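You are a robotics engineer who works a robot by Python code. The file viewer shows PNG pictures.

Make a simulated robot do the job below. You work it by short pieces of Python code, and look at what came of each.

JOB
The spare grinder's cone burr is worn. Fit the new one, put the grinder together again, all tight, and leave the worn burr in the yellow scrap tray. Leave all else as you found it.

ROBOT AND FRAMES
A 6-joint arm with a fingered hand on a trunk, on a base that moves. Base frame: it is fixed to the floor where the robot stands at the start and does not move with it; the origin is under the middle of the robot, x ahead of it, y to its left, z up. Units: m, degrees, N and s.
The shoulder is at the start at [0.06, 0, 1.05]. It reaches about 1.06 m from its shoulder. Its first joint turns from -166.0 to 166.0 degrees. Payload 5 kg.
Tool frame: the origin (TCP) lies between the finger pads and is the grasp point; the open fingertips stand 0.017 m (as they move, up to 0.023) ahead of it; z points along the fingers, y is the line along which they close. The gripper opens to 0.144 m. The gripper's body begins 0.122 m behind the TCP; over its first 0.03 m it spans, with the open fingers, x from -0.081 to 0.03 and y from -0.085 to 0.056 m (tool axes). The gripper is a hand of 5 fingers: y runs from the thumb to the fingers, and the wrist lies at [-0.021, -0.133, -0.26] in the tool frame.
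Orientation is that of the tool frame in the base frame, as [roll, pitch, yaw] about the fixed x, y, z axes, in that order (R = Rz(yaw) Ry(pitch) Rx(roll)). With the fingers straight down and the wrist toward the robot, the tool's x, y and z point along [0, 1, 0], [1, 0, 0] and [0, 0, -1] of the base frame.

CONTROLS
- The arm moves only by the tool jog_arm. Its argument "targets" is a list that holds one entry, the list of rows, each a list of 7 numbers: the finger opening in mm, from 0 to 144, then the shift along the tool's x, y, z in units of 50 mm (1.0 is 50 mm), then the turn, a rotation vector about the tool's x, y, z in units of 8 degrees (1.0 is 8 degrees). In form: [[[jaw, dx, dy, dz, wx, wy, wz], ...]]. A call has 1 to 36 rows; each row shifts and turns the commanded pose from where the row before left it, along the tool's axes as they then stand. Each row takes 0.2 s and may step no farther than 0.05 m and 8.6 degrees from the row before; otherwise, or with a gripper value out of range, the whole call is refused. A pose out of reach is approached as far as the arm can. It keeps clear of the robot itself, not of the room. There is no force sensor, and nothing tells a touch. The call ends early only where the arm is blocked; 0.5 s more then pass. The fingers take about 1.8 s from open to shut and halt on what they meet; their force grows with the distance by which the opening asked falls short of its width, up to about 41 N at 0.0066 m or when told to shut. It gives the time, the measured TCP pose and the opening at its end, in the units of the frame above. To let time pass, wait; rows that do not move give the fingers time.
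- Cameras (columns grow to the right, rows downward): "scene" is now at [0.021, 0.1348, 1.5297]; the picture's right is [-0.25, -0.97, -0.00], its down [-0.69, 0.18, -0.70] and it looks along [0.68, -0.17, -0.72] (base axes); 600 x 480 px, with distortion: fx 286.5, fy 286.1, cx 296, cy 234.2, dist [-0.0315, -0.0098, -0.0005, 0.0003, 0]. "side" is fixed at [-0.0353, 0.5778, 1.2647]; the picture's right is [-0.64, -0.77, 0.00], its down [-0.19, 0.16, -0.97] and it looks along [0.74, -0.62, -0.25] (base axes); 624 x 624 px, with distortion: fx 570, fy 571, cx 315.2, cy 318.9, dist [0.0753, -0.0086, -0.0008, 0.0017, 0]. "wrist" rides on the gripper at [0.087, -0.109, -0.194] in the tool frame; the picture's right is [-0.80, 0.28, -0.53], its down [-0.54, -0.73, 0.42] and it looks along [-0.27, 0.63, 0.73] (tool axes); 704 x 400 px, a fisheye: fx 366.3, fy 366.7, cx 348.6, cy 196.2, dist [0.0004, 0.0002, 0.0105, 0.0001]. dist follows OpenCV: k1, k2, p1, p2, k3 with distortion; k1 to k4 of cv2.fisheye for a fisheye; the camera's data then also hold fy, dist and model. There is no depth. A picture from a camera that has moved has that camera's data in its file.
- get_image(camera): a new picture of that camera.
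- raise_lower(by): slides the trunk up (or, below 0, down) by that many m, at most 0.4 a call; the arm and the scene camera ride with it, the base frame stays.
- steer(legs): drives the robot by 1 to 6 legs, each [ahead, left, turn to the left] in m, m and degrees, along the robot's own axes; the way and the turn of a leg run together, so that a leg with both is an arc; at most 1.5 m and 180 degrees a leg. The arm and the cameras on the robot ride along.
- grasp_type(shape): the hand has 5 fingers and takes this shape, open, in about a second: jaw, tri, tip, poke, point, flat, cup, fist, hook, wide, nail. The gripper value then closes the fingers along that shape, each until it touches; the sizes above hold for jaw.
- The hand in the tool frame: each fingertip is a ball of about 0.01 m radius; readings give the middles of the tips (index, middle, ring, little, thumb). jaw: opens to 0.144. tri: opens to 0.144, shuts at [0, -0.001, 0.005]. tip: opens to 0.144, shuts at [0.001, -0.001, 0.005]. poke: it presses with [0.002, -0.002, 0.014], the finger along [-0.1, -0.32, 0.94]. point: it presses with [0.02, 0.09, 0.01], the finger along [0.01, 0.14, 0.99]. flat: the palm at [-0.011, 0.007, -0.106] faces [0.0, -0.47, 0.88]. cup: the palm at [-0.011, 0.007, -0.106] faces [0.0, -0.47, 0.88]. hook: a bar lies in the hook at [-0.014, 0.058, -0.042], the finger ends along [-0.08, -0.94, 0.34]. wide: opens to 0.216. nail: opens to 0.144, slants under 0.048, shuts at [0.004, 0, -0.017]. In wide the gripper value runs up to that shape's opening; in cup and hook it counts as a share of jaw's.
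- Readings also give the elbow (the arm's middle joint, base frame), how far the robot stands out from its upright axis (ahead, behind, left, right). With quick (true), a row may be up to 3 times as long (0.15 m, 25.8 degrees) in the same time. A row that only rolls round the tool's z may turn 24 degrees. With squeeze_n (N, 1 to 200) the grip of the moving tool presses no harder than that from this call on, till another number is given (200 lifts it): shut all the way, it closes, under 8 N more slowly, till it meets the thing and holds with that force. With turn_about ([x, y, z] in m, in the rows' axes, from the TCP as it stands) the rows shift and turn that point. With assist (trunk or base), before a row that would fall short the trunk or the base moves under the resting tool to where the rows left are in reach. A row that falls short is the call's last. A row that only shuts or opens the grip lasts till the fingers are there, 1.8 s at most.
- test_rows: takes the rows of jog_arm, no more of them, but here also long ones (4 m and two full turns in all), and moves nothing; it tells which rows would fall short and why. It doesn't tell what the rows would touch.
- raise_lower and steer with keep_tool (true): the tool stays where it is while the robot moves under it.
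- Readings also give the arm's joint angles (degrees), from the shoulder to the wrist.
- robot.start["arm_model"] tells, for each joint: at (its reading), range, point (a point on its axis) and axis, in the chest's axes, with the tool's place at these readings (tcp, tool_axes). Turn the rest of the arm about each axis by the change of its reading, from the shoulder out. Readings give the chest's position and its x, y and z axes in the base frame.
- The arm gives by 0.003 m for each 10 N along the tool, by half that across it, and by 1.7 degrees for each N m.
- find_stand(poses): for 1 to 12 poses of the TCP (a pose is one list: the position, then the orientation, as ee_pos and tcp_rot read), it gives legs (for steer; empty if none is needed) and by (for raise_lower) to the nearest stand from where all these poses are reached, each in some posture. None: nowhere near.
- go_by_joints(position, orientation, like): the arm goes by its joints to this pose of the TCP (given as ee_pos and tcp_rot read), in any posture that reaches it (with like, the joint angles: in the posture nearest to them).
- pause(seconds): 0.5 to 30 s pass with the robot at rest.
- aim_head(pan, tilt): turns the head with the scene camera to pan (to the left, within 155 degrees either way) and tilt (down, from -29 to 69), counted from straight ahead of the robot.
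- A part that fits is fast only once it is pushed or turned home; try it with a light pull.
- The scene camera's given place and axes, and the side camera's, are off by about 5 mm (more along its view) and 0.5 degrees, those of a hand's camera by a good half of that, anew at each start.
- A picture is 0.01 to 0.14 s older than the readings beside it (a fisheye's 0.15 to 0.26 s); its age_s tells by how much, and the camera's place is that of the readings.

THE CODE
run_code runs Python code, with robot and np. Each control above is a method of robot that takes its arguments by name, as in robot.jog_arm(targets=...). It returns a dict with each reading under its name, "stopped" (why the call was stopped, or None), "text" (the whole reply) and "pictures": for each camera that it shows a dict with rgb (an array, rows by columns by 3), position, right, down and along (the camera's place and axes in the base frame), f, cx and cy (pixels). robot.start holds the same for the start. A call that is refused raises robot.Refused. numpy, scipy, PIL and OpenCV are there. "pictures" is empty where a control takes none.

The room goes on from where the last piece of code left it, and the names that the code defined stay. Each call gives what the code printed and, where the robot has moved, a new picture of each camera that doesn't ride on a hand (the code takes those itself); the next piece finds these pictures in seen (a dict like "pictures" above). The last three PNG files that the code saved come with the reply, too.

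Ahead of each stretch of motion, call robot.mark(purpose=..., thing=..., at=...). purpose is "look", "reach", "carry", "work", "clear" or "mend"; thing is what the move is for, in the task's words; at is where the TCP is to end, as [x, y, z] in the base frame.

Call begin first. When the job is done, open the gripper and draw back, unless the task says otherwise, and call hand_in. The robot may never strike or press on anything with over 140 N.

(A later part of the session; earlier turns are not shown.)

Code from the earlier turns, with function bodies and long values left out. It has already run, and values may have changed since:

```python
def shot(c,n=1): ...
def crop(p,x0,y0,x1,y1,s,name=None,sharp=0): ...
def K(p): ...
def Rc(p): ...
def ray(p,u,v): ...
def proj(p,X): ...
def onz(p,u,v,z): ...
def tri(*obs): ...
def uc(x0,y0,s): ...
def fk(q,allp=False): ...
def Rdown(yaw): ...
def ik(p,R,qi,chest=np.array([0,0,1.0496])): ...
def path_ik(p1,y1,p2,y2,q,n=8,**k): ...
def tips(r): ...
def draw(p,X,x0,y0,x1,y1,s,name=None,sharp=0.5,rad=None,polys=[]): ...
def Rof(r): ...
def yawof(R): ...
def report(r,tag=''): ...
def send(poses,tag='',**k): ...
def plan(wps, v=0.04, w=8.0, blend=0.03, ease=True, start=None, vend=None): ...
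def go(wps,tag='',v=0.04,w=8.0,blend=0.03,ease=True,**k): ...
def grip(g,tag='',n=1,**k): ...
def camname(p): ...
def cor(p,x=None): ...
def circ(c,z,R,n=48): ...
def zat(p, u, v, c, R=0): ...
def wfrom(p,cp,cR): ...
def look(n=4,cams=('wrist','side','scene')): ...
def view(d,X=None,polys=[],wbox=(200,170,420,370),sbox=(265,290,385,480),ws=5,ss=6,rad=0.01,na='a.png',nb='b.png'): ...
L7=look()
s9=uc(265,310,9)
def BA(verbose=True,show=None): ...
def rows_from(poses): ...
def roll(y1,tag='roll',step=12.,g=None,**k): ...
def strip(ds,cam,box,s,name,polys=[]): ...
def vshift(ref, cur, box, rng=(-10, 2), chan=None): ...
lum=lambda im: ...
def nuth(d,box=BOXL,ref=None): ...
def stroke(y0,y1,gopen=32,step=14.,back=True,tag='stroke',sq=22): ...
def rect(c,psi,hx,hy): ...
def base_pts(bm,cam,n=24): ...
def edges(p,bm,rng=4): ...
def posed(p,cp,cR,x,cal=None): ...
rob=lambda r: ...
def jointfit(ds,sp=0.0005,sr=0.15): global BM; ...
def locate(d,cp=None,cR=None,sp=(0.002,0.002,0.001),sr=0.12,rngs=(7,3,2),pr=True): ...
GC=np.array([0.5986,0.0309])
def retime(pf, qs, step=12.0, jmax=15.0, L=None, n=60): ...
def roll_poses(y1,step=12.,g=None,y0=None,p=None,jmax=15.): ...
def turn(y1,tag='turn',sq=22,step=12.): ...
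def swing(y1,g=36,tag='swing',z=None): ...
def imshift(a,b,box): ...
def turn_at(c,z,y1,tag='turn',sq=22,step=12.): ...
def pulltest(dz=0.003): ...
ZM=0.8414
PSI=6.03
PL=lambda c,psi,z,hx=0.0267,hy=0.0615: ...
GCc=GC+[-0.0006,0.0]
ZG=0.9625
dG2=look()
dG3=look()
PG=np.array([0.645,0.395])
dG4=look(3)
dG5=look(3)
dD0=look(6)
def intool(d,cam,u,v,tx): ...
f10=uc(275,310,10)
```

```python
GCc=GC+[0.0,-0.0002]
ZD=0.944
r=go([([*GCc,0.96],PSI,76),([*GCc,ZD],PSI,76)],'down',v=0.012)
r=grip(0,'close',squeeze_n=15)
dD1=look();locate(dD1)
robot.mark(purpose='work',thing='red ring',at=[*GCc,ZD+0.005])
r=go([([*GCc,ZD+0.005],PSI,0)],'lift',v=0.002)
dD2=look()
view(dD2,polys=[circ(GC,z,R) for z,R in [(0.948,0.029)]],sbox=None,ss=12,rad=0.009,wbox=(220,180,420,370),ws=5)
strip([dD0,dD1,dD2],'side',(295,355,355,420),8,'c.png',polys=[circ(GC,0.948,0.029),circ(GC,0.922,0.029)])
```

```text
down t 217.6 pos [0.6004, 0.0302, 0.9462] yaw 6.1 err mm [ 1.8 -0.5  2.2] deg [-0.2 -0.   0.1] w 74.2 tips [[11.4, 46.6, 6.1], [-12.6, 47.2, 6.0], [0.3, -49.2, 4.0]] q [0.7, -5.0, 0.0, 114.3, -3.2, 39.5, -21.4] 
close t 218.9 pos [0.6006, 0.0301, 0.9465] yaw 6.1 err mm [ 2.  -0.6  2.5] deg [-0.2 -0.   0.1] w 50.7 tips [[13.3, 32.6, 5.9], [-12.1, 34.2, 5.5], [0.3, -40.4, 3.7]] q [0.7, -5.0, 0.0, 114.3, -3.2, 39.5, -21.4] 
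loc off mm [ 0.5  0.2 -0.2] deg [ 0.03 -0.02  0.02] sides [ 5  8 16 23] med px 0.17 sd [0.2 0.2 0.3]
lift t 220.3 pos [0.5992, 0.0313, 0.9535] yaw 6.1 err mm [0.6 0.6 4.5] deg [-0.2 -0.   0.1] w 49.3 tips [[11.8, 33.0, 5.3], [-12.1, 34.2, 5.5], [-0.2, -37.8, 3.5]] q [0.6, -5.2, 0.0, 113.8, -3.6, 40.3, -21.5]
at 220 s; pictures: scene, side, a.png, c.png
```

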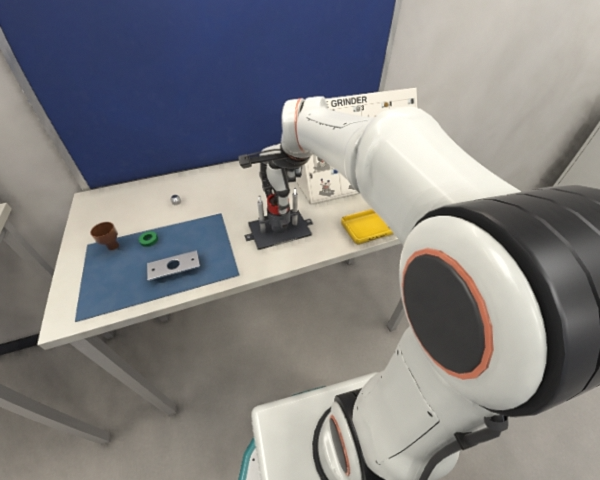

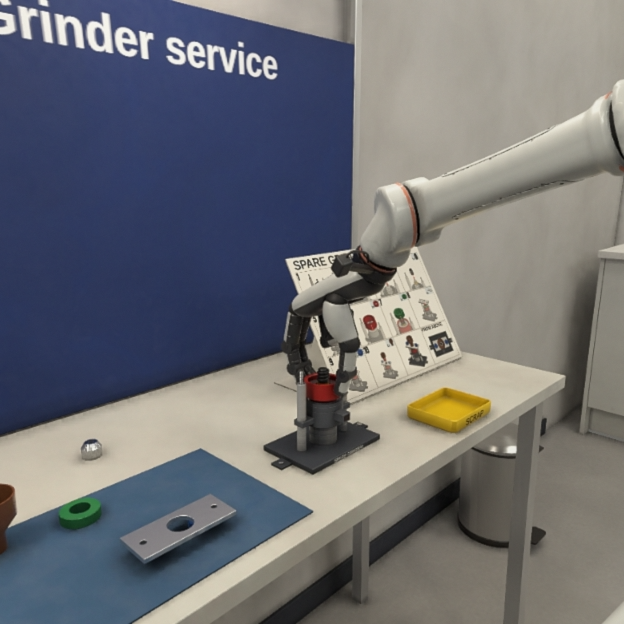

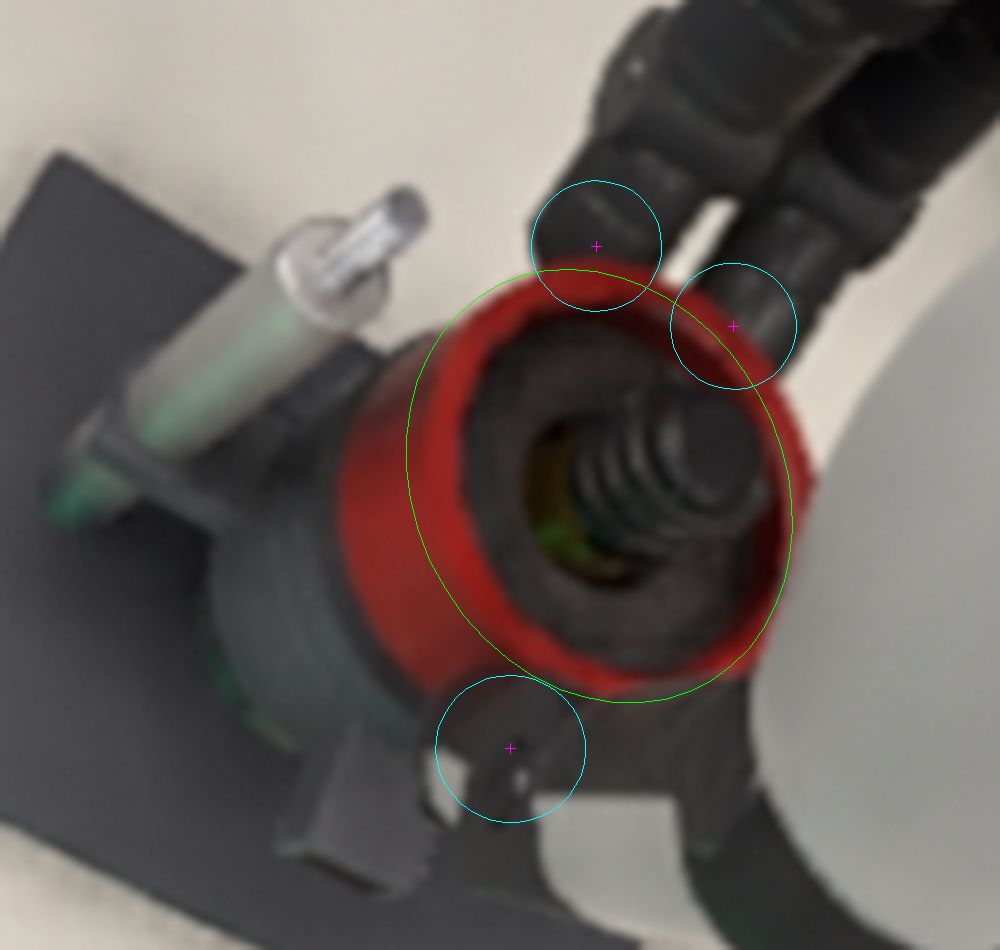

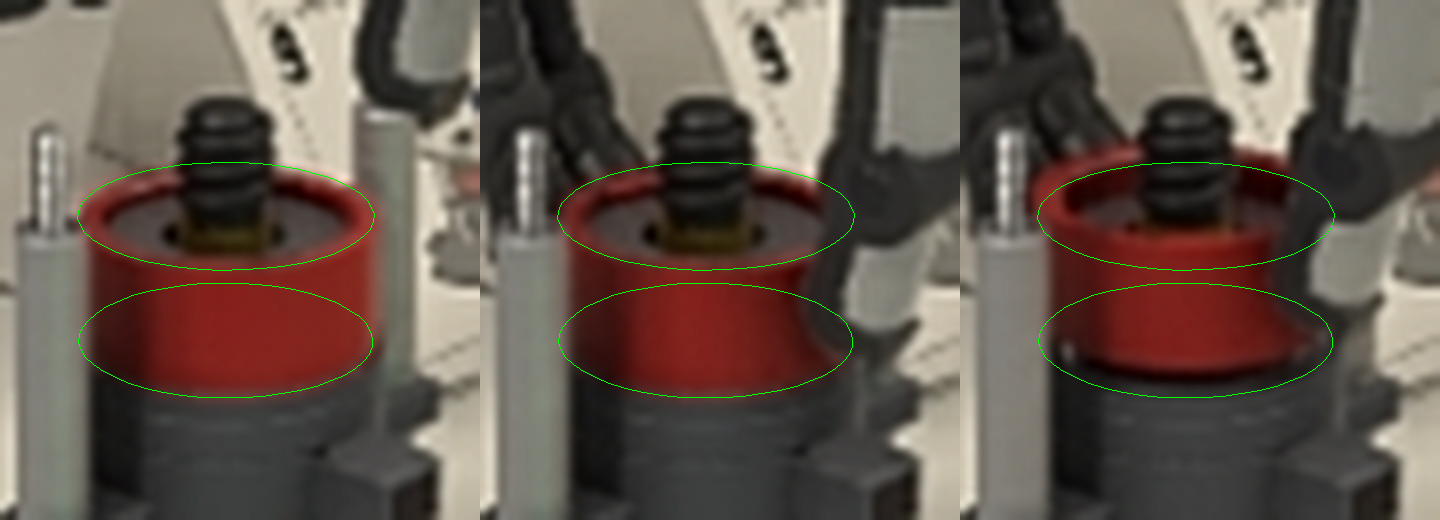

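```python
PD=np.array([0.655,0.305])
robot.mark(purpose='carry',thing='red ring',at=[*PD,0.8635])
r=go([([*GCc,ZD+0.028],PSI,0)],'lift',v=0.006,ease=False)
r=go([([*GCc,ZD+0.07],PSI,0)],'lift',v=0.015)
dD3=look(6)
view(dD3,polys=[circ(GC,z,R) for z,R in [(0.948+0.07,0.029),(0.922+0.07,0.029)]],sbox=(285,320,365,420),ss=12,rad=0.009,wbox=(200,180,420,380),ws=5)
```

```text
lift t 221.4 pos [0.5992, 0.0316, 0.9738] yaw 6.1 err mm [0.6 0.9 1.8] deg [-0.3 -0.   0.1] w 49.3 tips [[11.8, 33.0, 5.3], [-12.1, 34.2, 5.5], [-0.2, -37.8, 3.5]] q [0.5, -6.1, 0.0, 111.4, -5.3, 44.0, -21.6] 
lift t 222.8 pos [0.5998, 0.032, 1.0154] yaw 6.0 err mm [1.2 1.3 1.4] deg [-0.2 -0.  -0. ] w 49.3 tips [[11.8, 33.0, 5.3], [-12.1, 34.2, 5.5], [-0.2, -37.8, 3.5]] q [0.5, -6.9, 0.0, 106.4, -8.0, 50.9, -22.6]
at 223 s; pictures: scene, side, a.png, b.png
```

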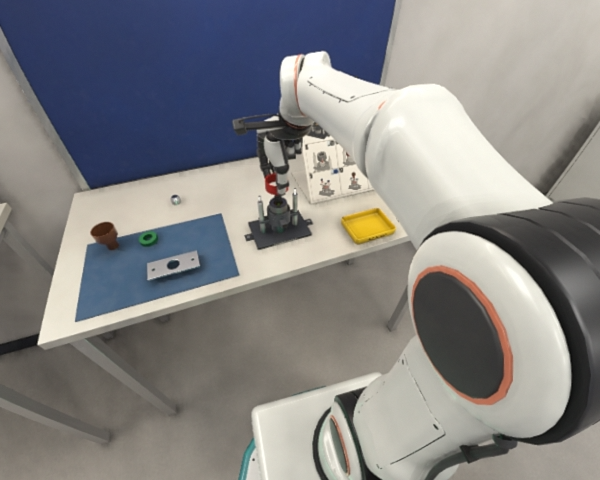

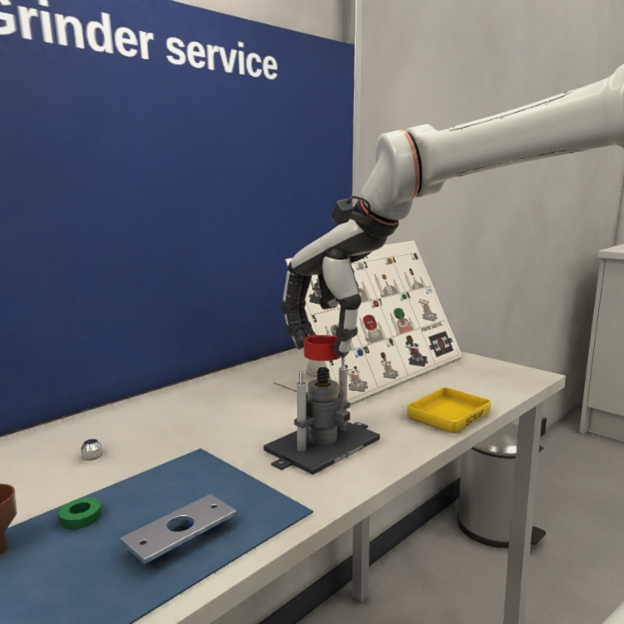

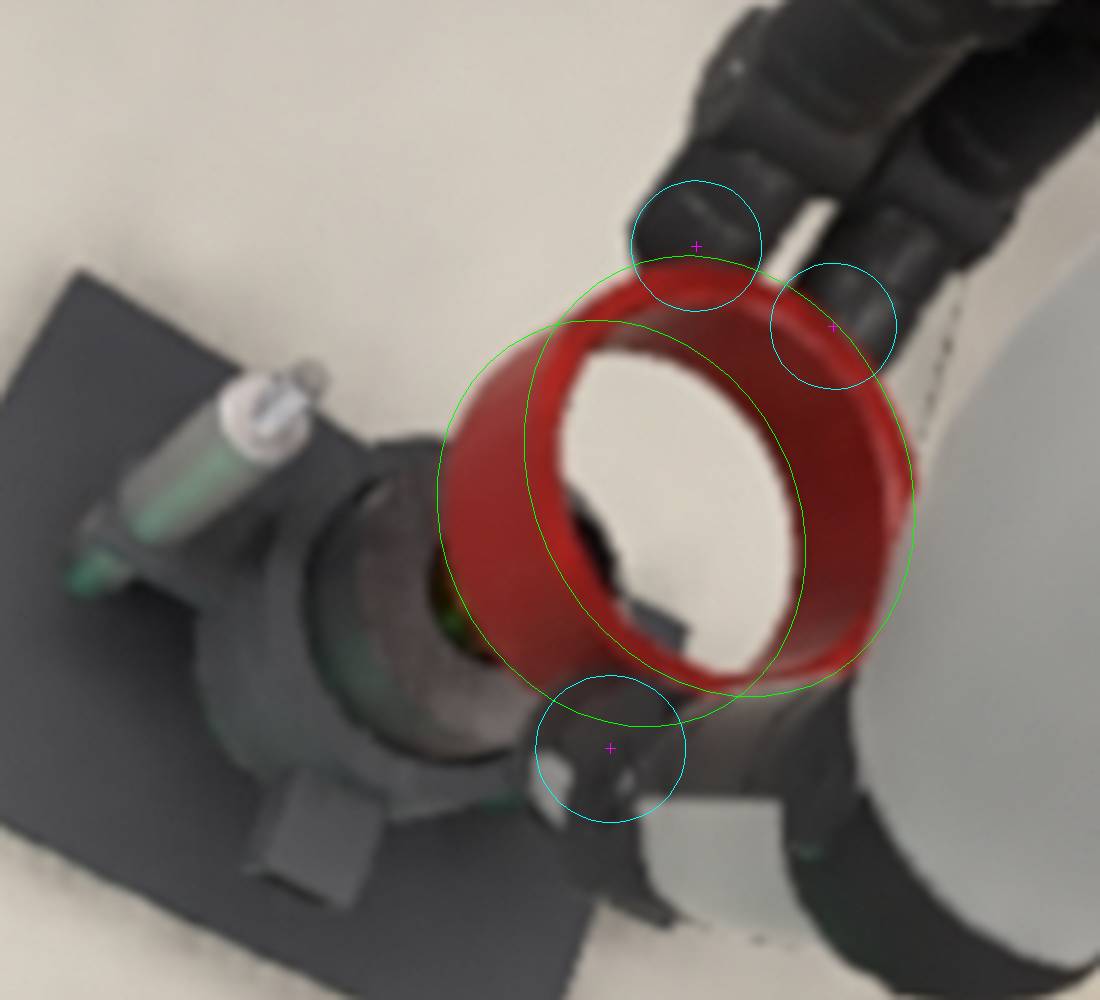

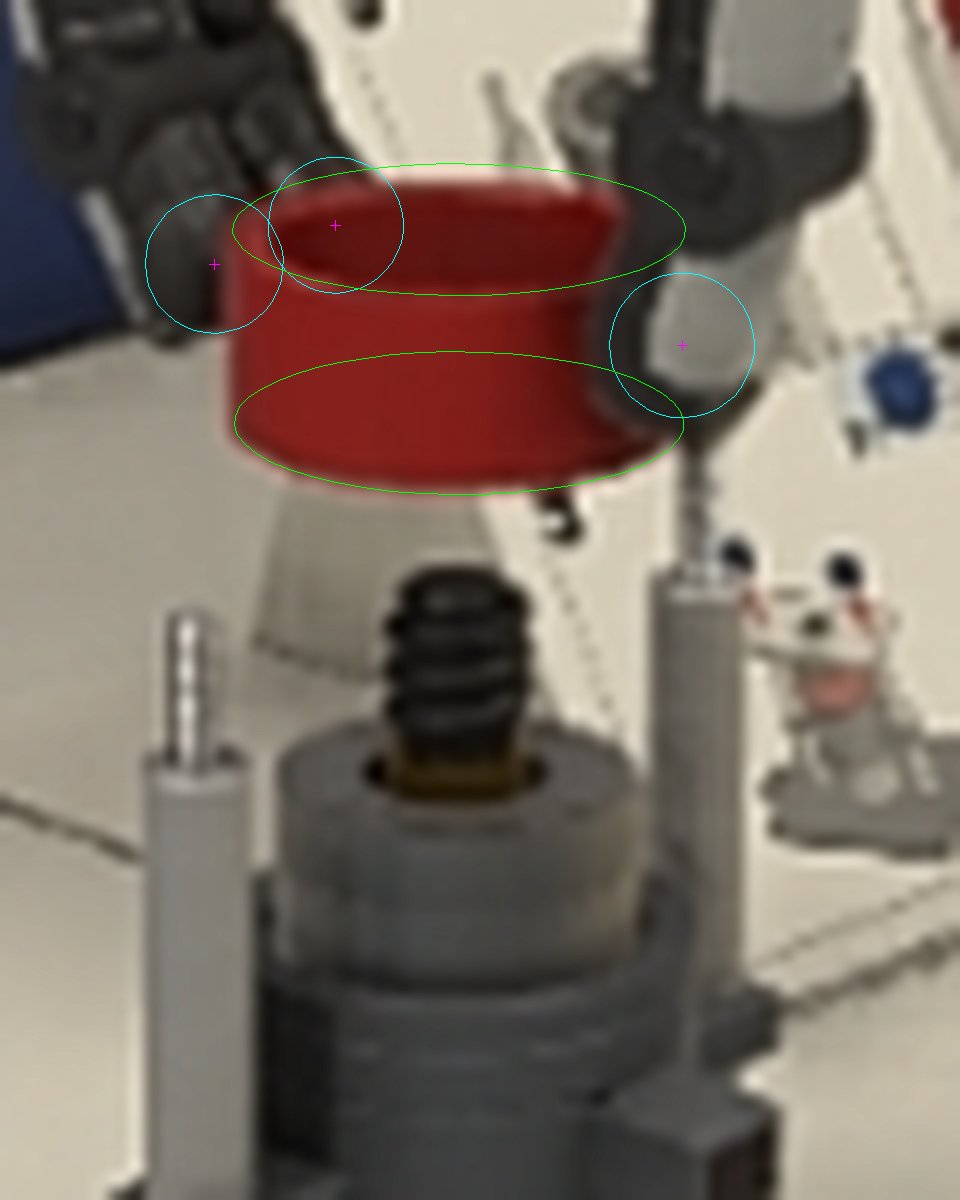

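```python
r=go([([*GCc+[0.004,0.02],1.025],PSI,0),([0.645,0.24,1.01],PSI,0),([*PD,0.94],PSI,0),([*PD,0.873],PSI,0)],'carry',v=0.035)
r=go([([*PD,0.8632],PSI,0)],'set',v=0.004)
dD4=look(3)
robot.mark(purpose='clear',thing='red ring',at=[*PD,0.9])
r=grip(74,'open')
dD5=look(3)
strip([dD4,dD5],'wrist',(260,200,400,350),5,'c.png',polys=[circ(PD,ZM+0.0245,0.029)])
robot.mark(purpose='reach',thing='ring burr',at=[*GC,0.941])
r=go([([*PD,0.93],PSI,74),([0.625,0.18,1.02],PSI,68),([*GCc,1.025],PSI,64),([*GCc,0.99],PSI,64)],'toRing')
dB0=look(6);x=locate(dB0)
view(dB0,polys=[circ(GC,z,R) for z,R in [(0.9706,0.007),(0.9437,0.012),(0.9437,0.0233),(0.922,0.0245)]],sbox=(275,320,375,430),ss=10,rad=0.009,wbox=(220,200,400,370),ws=6)
```

```text
carry t 226.4 pos [0.6572, 0.3064, 0.8713] yaw 6.1 err mm [ 2.2  1.4 -1.7] deg [-0.2 -0.   0.1] w 49.6 tips [[11.8, 33.0, 5.3], [-12.1, 34.2, 5.5], [-0.2, -37.8, 3.5]] q [-30.2, 18.5, 0.0, 96.7, -36.9, 38.6, 32.8] 
set t 227.3 pos [0.6585, 0.3058, 0.8656] yaw 6.2 err mm [3.5 0.8 2.4] deg [-0.2 -0.   0.2] w 49.7 tips [[11.8, 33.0, 5.3], [-12.1, 34.2, 5.5], [-0.2, -37.8, 3.5]] q [-30.1, 18.9, 0.0, 97.2, -37.2, 37.5, 33.6] 
open t 229.0 pos [0.6572, 0.3053, 0.8642] yaw 6.1 err mm [2.2 0.3 1. ] deg [-0.3 -0.   0.1] w 74.1 tips [[12.4, 47.4, 5.6], [-12.3, 46.8, 6.3], [-0.7, -48.7, 4.1]] q [-30.1, 19.0, 0.0, 97.3, -37.3, 37.4, 33.8] 
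toRing t 232.5 pos [0.6001, 0.0298, 0.99] yaw 6.1 err mm [ 1.5 -0.9  0. ] deg [-0.2 -0.   0.1] w 64.9 tips [[12.3, 42.3, 4.7], [-12.6, 42.2, 5.7], [0.9, -44.8, 4.0]] q [0.8, -6.4, 0.0, 109.5, -6.1, 46.8, -22.5] 
loc off mm [-0.4 -1.  -1.4] deg [ 0.   -0.01  0.03] sides [10  9 17 24] med px 0.16 sd [0.3 0.3 0.4]
at 233 s; pictures: scene, side, c.png, a.png, b.png
```

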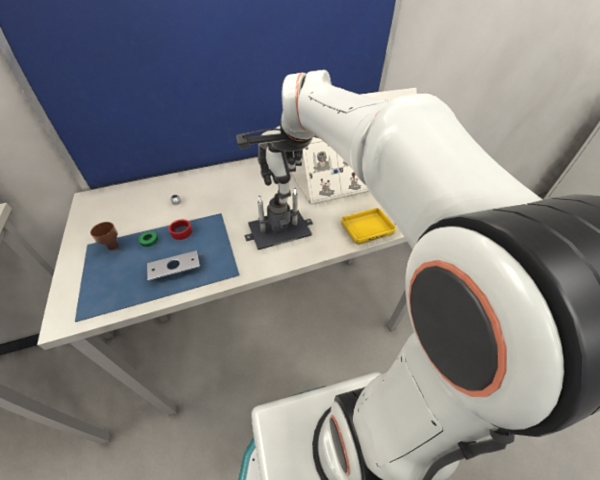

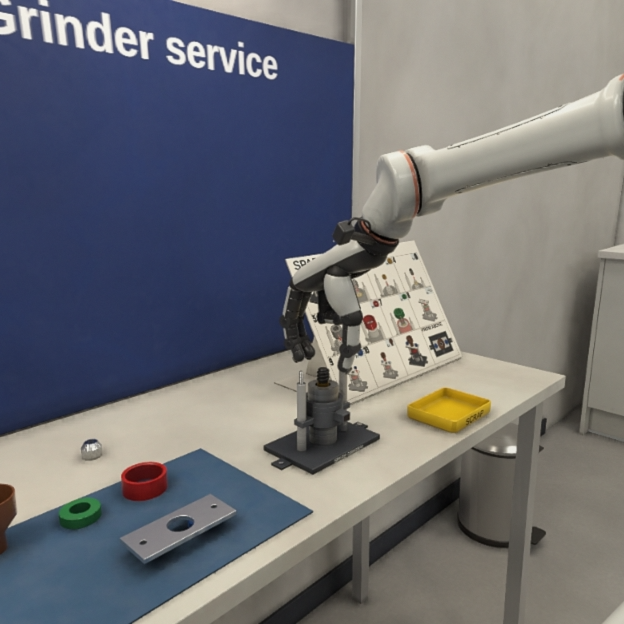

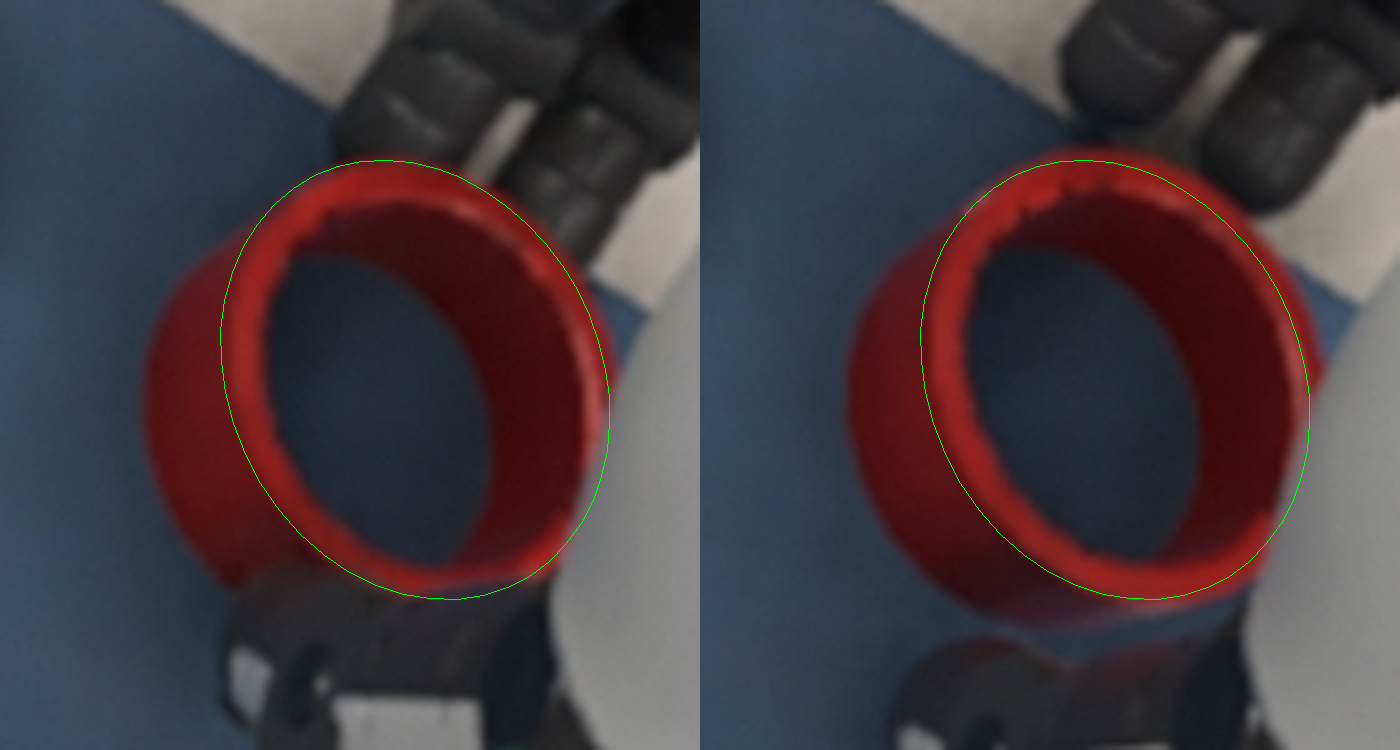

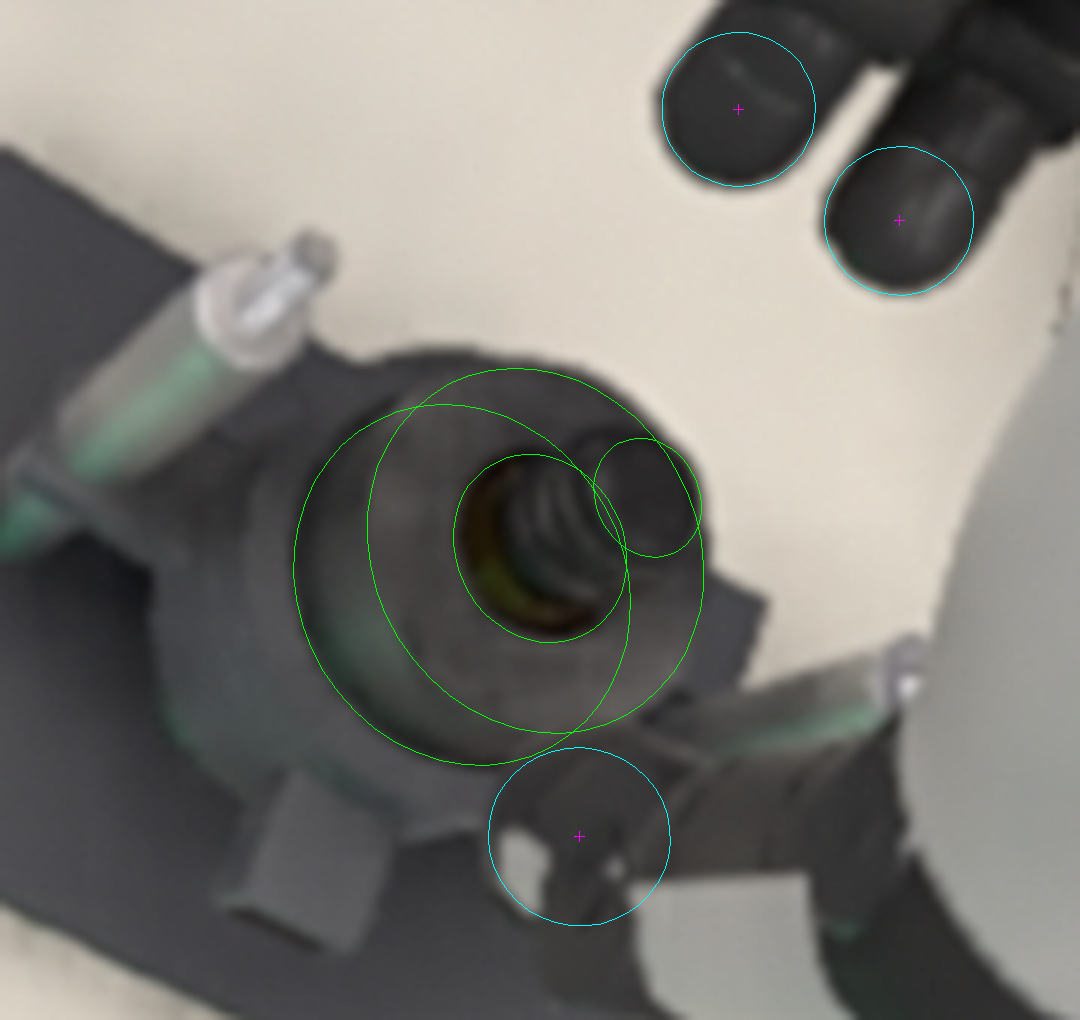

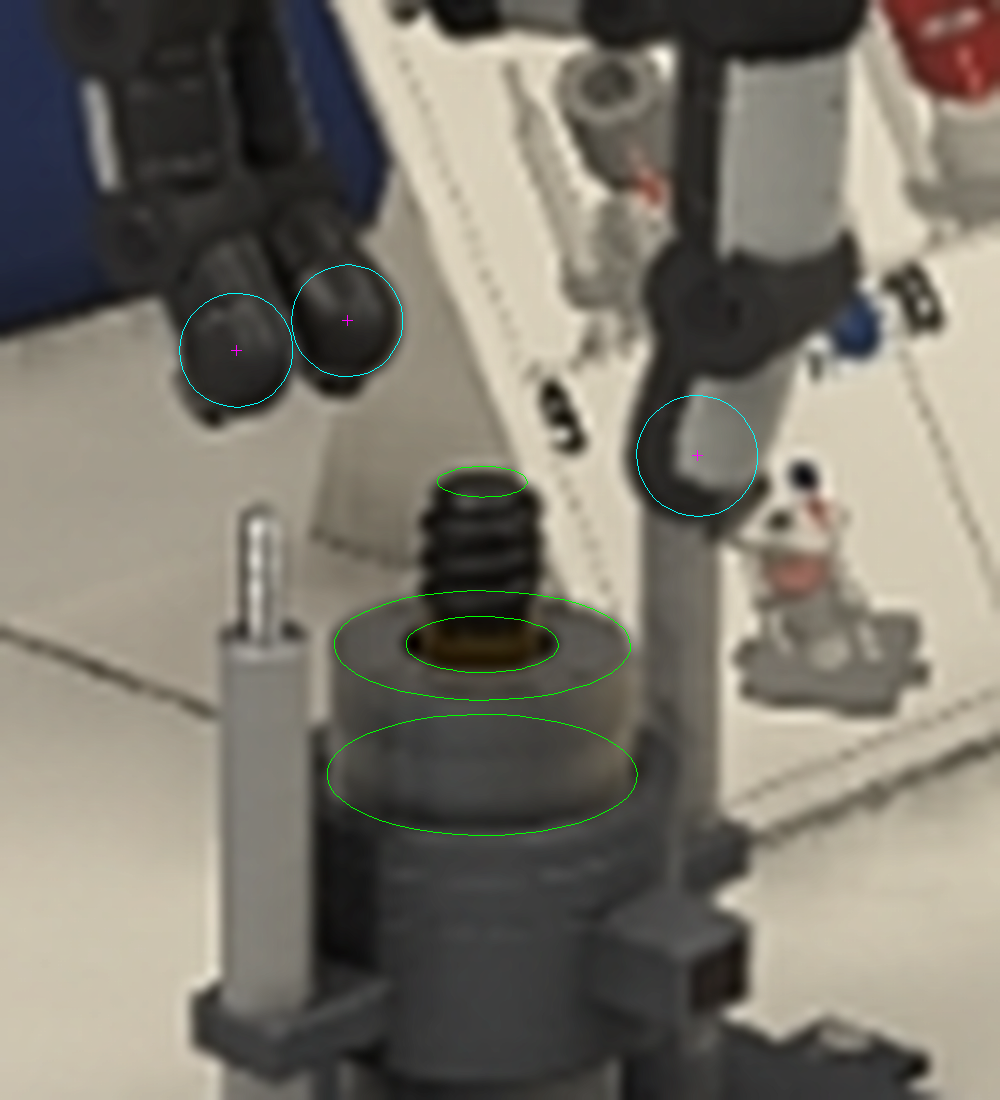

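```python
GCc=GC+[0.0002,0.0004]
ZB=0.9435
r=go([([*GCc,0.96],PSI,64),([*GCc,ZB],PSI,64)],'down',v=0.012)
r=grip(0,'close',squeeze_n=20)
dB1=look();locate(dB1)
PB=np.array([0.66,0.23])
robot.mark(purpose='carry',thing='ring burr',at=[*PB,0.87])
r=go([([*GCc,ZB+0.006],PSI,0)],'lift',v=0.002)
dB2=look()
view(dB2,polys=[circ(GC,z,R) for z,R in [(0.9437+0.006,0.0233)]],sbox=None,ss=12,rad=0.009,wbox=(220,180,420,370),ws=5)
strip([dB0,dB1,dB2],'side',(295,355,355,420),8,'c.png',polys=[circ(GC,0.9437,0.0233)])
```

```text
down t 234.0 pos [0.6009, 0.0314, 0.9465] yaw 6.1 err mm [2.1 0.1 3. ] deg [-0.2 -0.   0.1] w 64.9 tips [[12.3, 42.3, 4.7], [-12.6, 42.2, 5.7], [0.9, -44.8, 4.0]] q [0.5, -4.9, 0.0, 114.2, -3.3, 39.5, -21.2] 
close t 235.7 pos [0.6012, 0.0317, 0.946] yaw 6.1 err mm [2.4 0.4 2.5] deg [-0.2 -0.   0.1] w 40.7 tips [[11.9, 28.4, 6.1], [-12.3, 28.5, 4.8], [-0.1, -32.2, 4.1]] q [0.5, -4.8, 0.0, 114.2, -3.4, 39.3, -21.1] 
loc off mm [ 1.5  0.8 -0.2] deg [ 0.02 -0.04 -0.01] sides [10  7 17 22] med px 0.17 sd [0.2 0.2 0.3]
lift t 237.0 pos [0.6017, 0.0307, 0.9503] yaw 6.1 err mm [ 2.9 -0.6  0.8] deg [-0.2 -0.   0.1] w 38.6 tips [[13.3, 27.1, 4.2], [-11.8, 27.9, 4.7], [0.4, -32.2, 3.6]] q [0.5, -5.0, 0.0, 113.6, -3.7, 40.3, -21.3]
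at 237 s; pictures: scene, side, a.png, c.png
```

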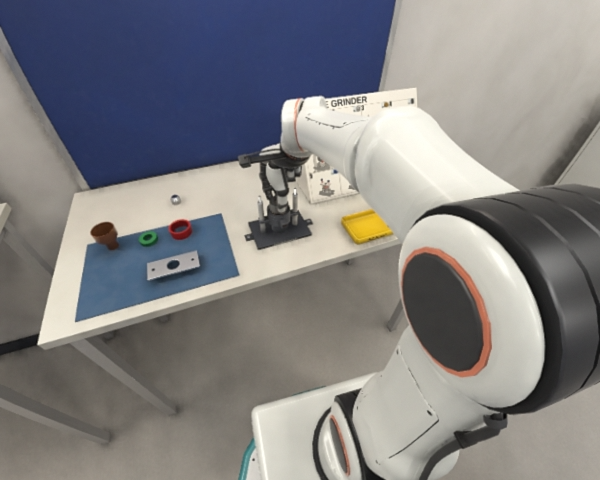

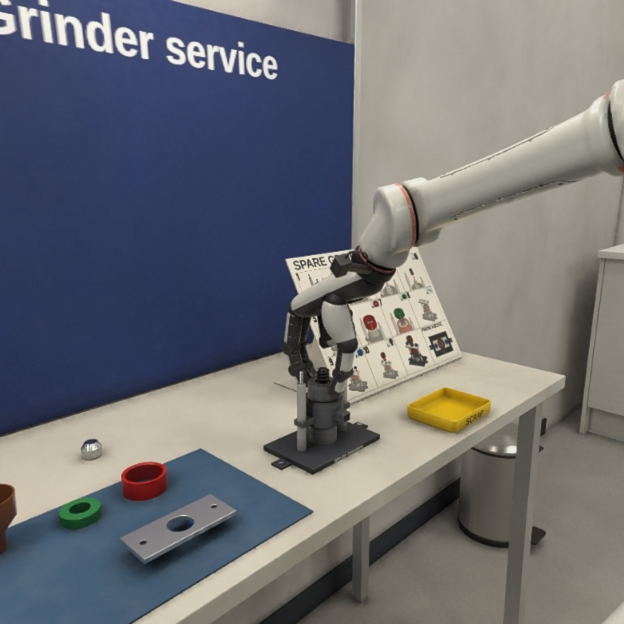

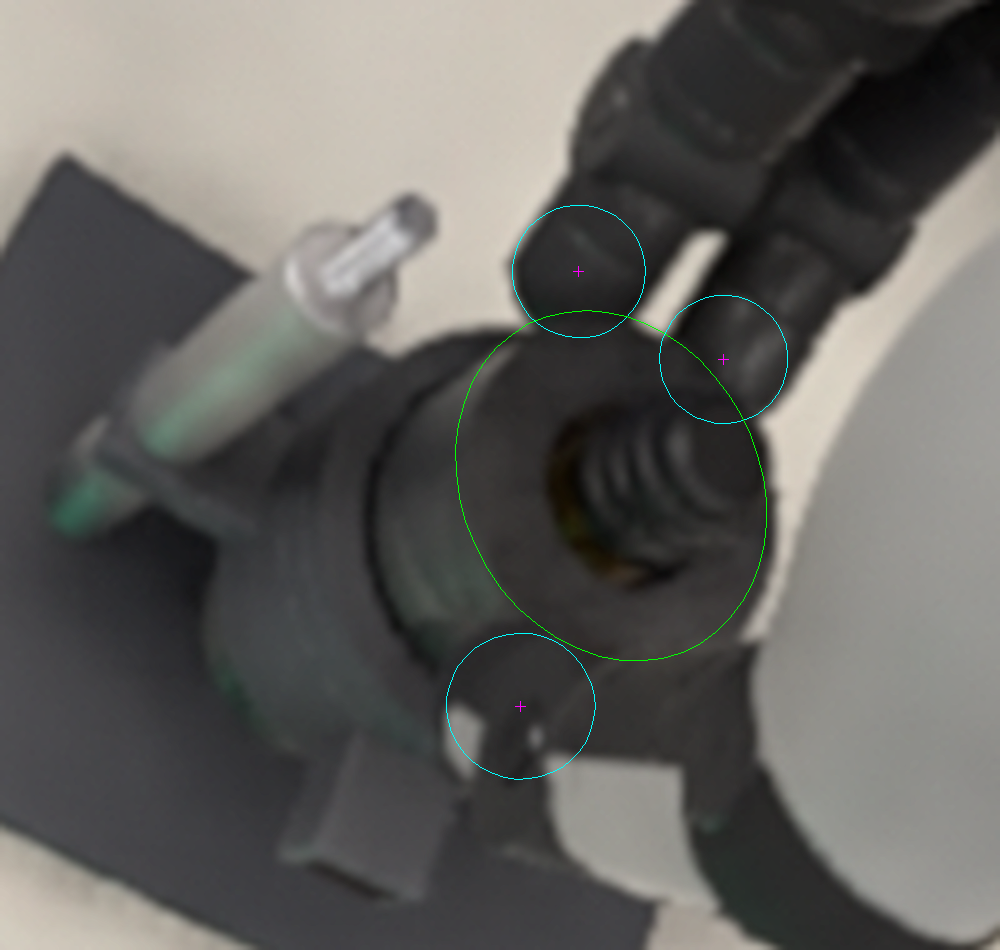

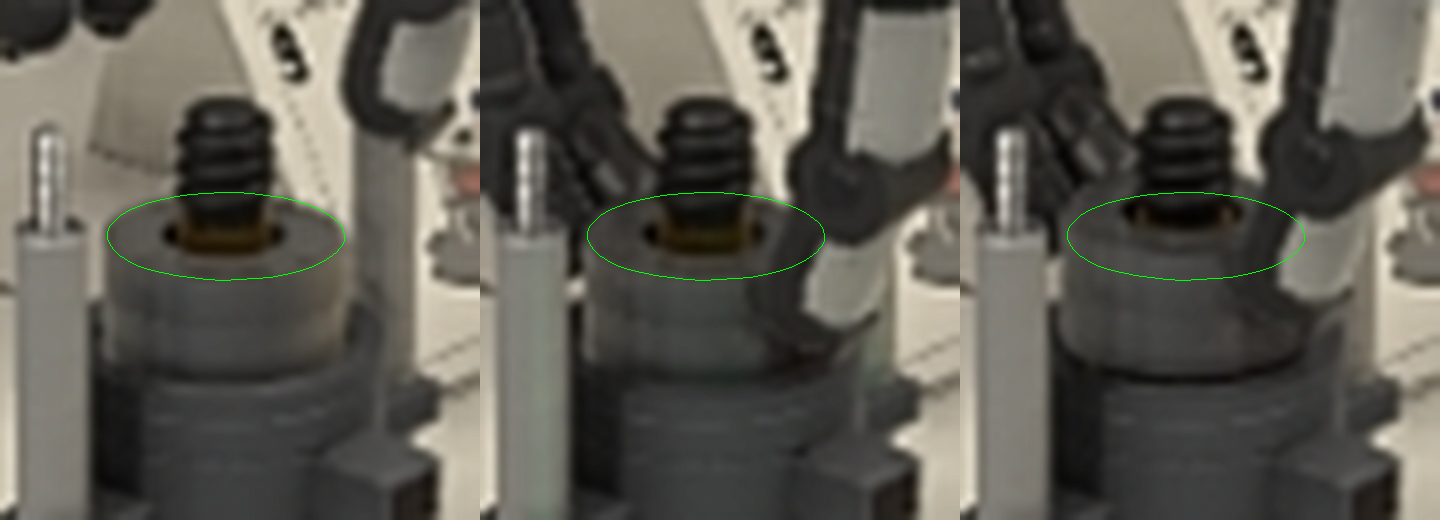

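```python
c2=GCc+[-0.001,-0.0003]
p1,_=plan([([*c2,ZB+0.012],PSI,0),([*c2,ZB+0.05],PSI,0)],v=0.007,ease=False,blend=0.002)
p2,_=plan([([*c2,ZB+0.075],PSI,0)],start=(np.r_[c2,ZB+0.05],PSI,0),v=0.012,ease=False)
r=send(p1+p2,'lift')
dB3=look(6)
view(dB3,polys=[circ(GC,z,R) for z,R in [(0.9437+0.075,0.0233),(0.918+0.075,0.0233)]],sbox=(285,320,365,420),ss=12,rad=0.009,wbox=(200,180,420,380),ws=5)
```

```text
lift t 239.5 pos [0.6005, 0.0315, 1.0194] yaw 6.1 err mm [2.7 0.5 0.9] deg [-0.2 -0.   0.1] w 38.6 tips [[13.3, 27.1, 4.2], [-11.8, 27.9, 4.7], [0.4, -32.2, 3.6]] q [0.6, -7.0, 0.0, 105.9, -8.1, 51.7, -23.0]
at 239 s; pictures: scene, side, a.png, b.png
```

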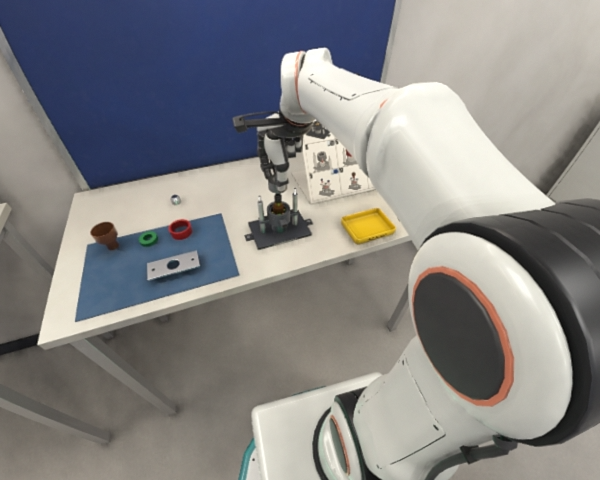

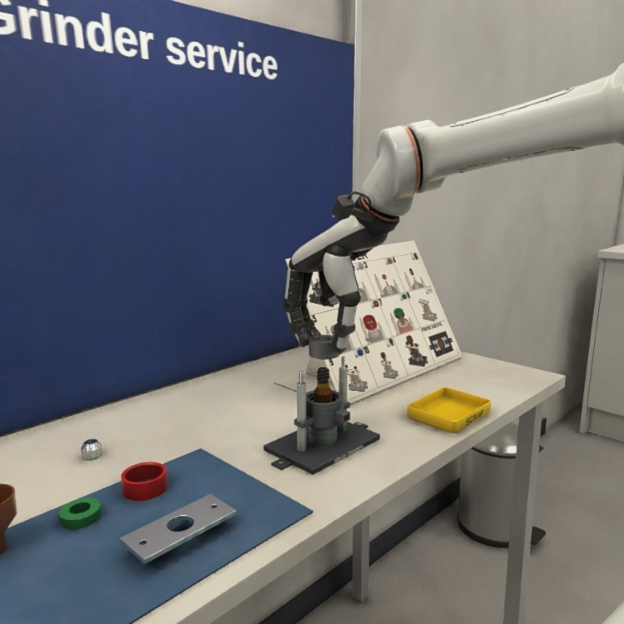

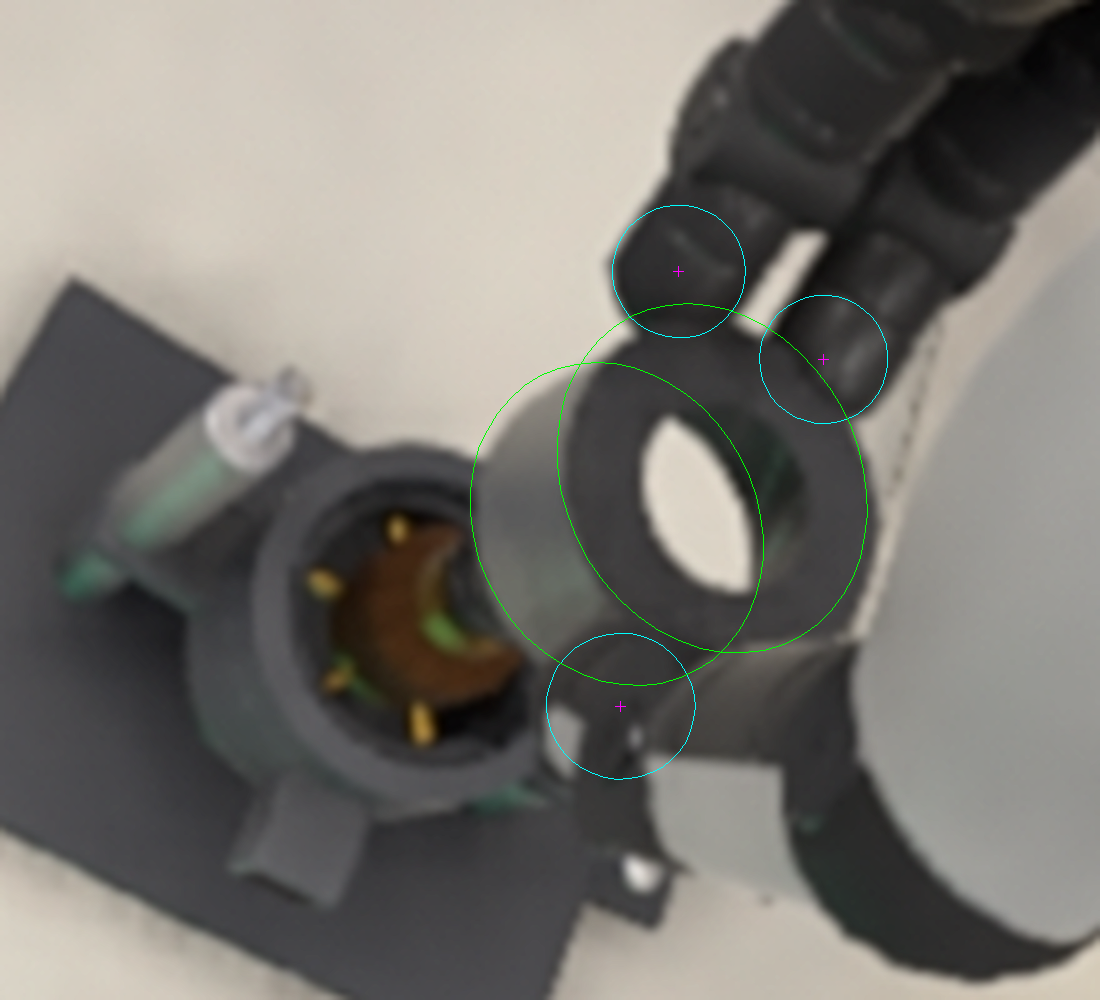

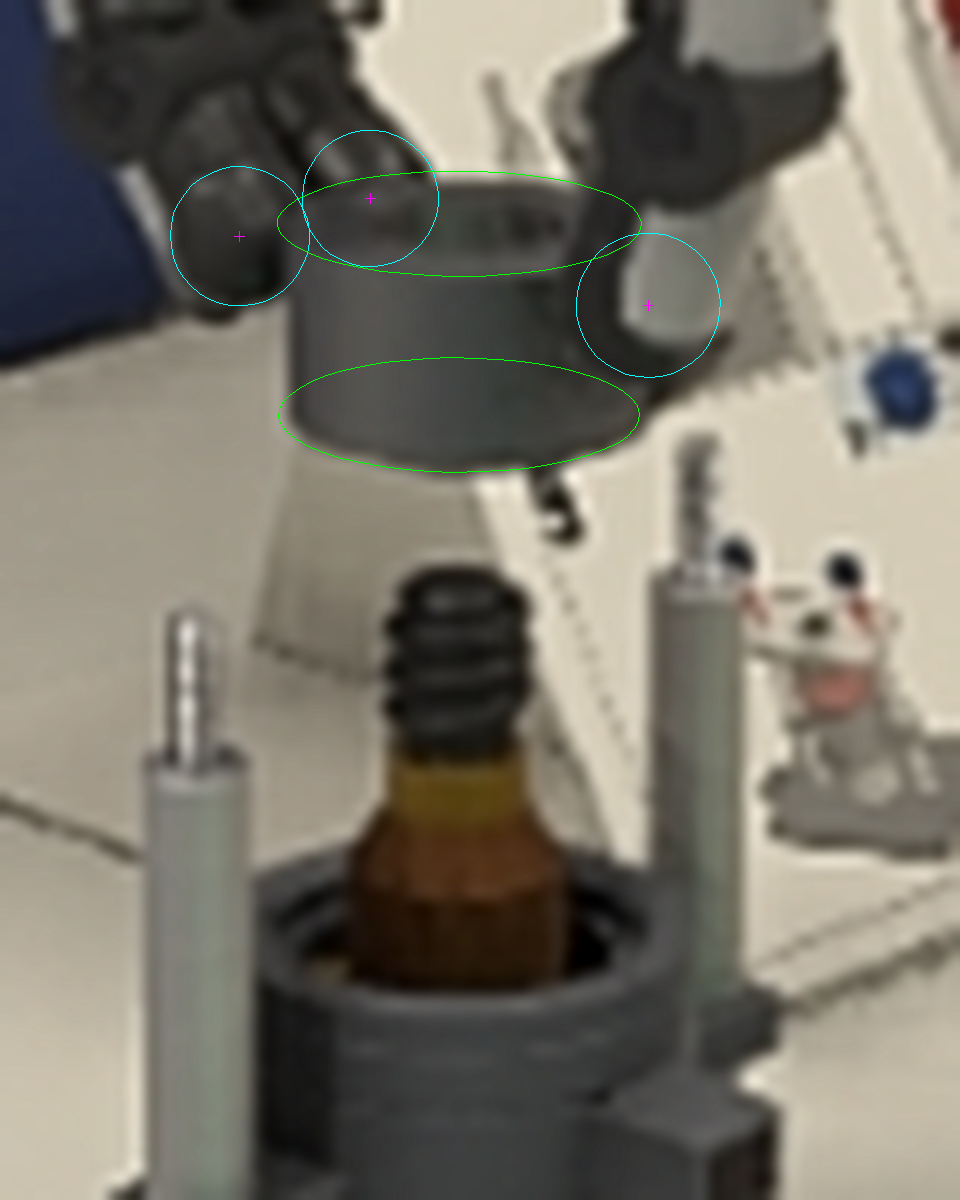

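```python
r=go([([*c2+[0.004,0.02],1.03],PSI,0),([0.65,0.19,1.01],PSI,0),([*PB,0.94],PSI,0),([*PB,0.877],PSI,0)],'carry',v=0.03)
r=go([([*PB,0.867],PSI,0)],'set',v=0.004)
dB4=look(3)
robot.mark(purpose='clear',thing='ring burr',at=[*PB,0.9])
r=grip(62,'open')
dB5=look(8)
strip([dB4,dB5],'wrist',(260,200,400,350),5,'c.png',polys=[circ(PB,ZM+0.0245,0.0233)])
sd=cor(dB5['side'])
draw(sd,None,300,360,346,412,22,'a.png')
draw(sd,None,300,360,346,412,22,'b.png',polys=[circ(GC,z,R) for z,R in [(0.970,0.007),(0.9465,0.009),(0.9385,0.009),(0.928,0.0145),(0.9225,0.0245)]])
```

```text
carry t 243.2 pos [0.6626, 0.229, 0.8785] yaw 6.1 err mm [ 2.6 -1.   1.5] deg [-0.2 -0.   0.1] w 38.3 tips [[13.3, 27.1, 4.2], [-13.2, 27.9, 5.3], [0.4, -32.2, 3.6]] q [-22.4, 13.6, 0.0, 102.3, -29.2, 34.5, 22.2] 
set t 244.2 pos [0.6623, 0.2299, 0.8707] yaw 6.0 err mm [ 2.3 -0.1  3.7] deg [-0.2 -0.  -0. ] w 38.1 tips [[13.5, 26.7, 4.6], [-13.2, 27.9, 5.3], [0.4, -32.2, 3.6]] q [-22.5, 14.2, 0.0, 102.9, -29.7, 33.3, 23.4] 
open t 245.9 pos [0.6624, 0.2296, 0.8677] yaw 6.1 err mm [ 2.4 -0.4  0.7] deg [-0.2 -0.   0.1] w 61.4 tips [[12.6, 40.8, 6.1], [-11.6, 41.0, 5.9], [-0.3, -43.0, 4.4]] q [-22.5, 14.4, 0.0, 102.9, -29.6, 33.1, 23.5]
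at 246 s; pictures: scene, side, c.png, a.png, b.png
```

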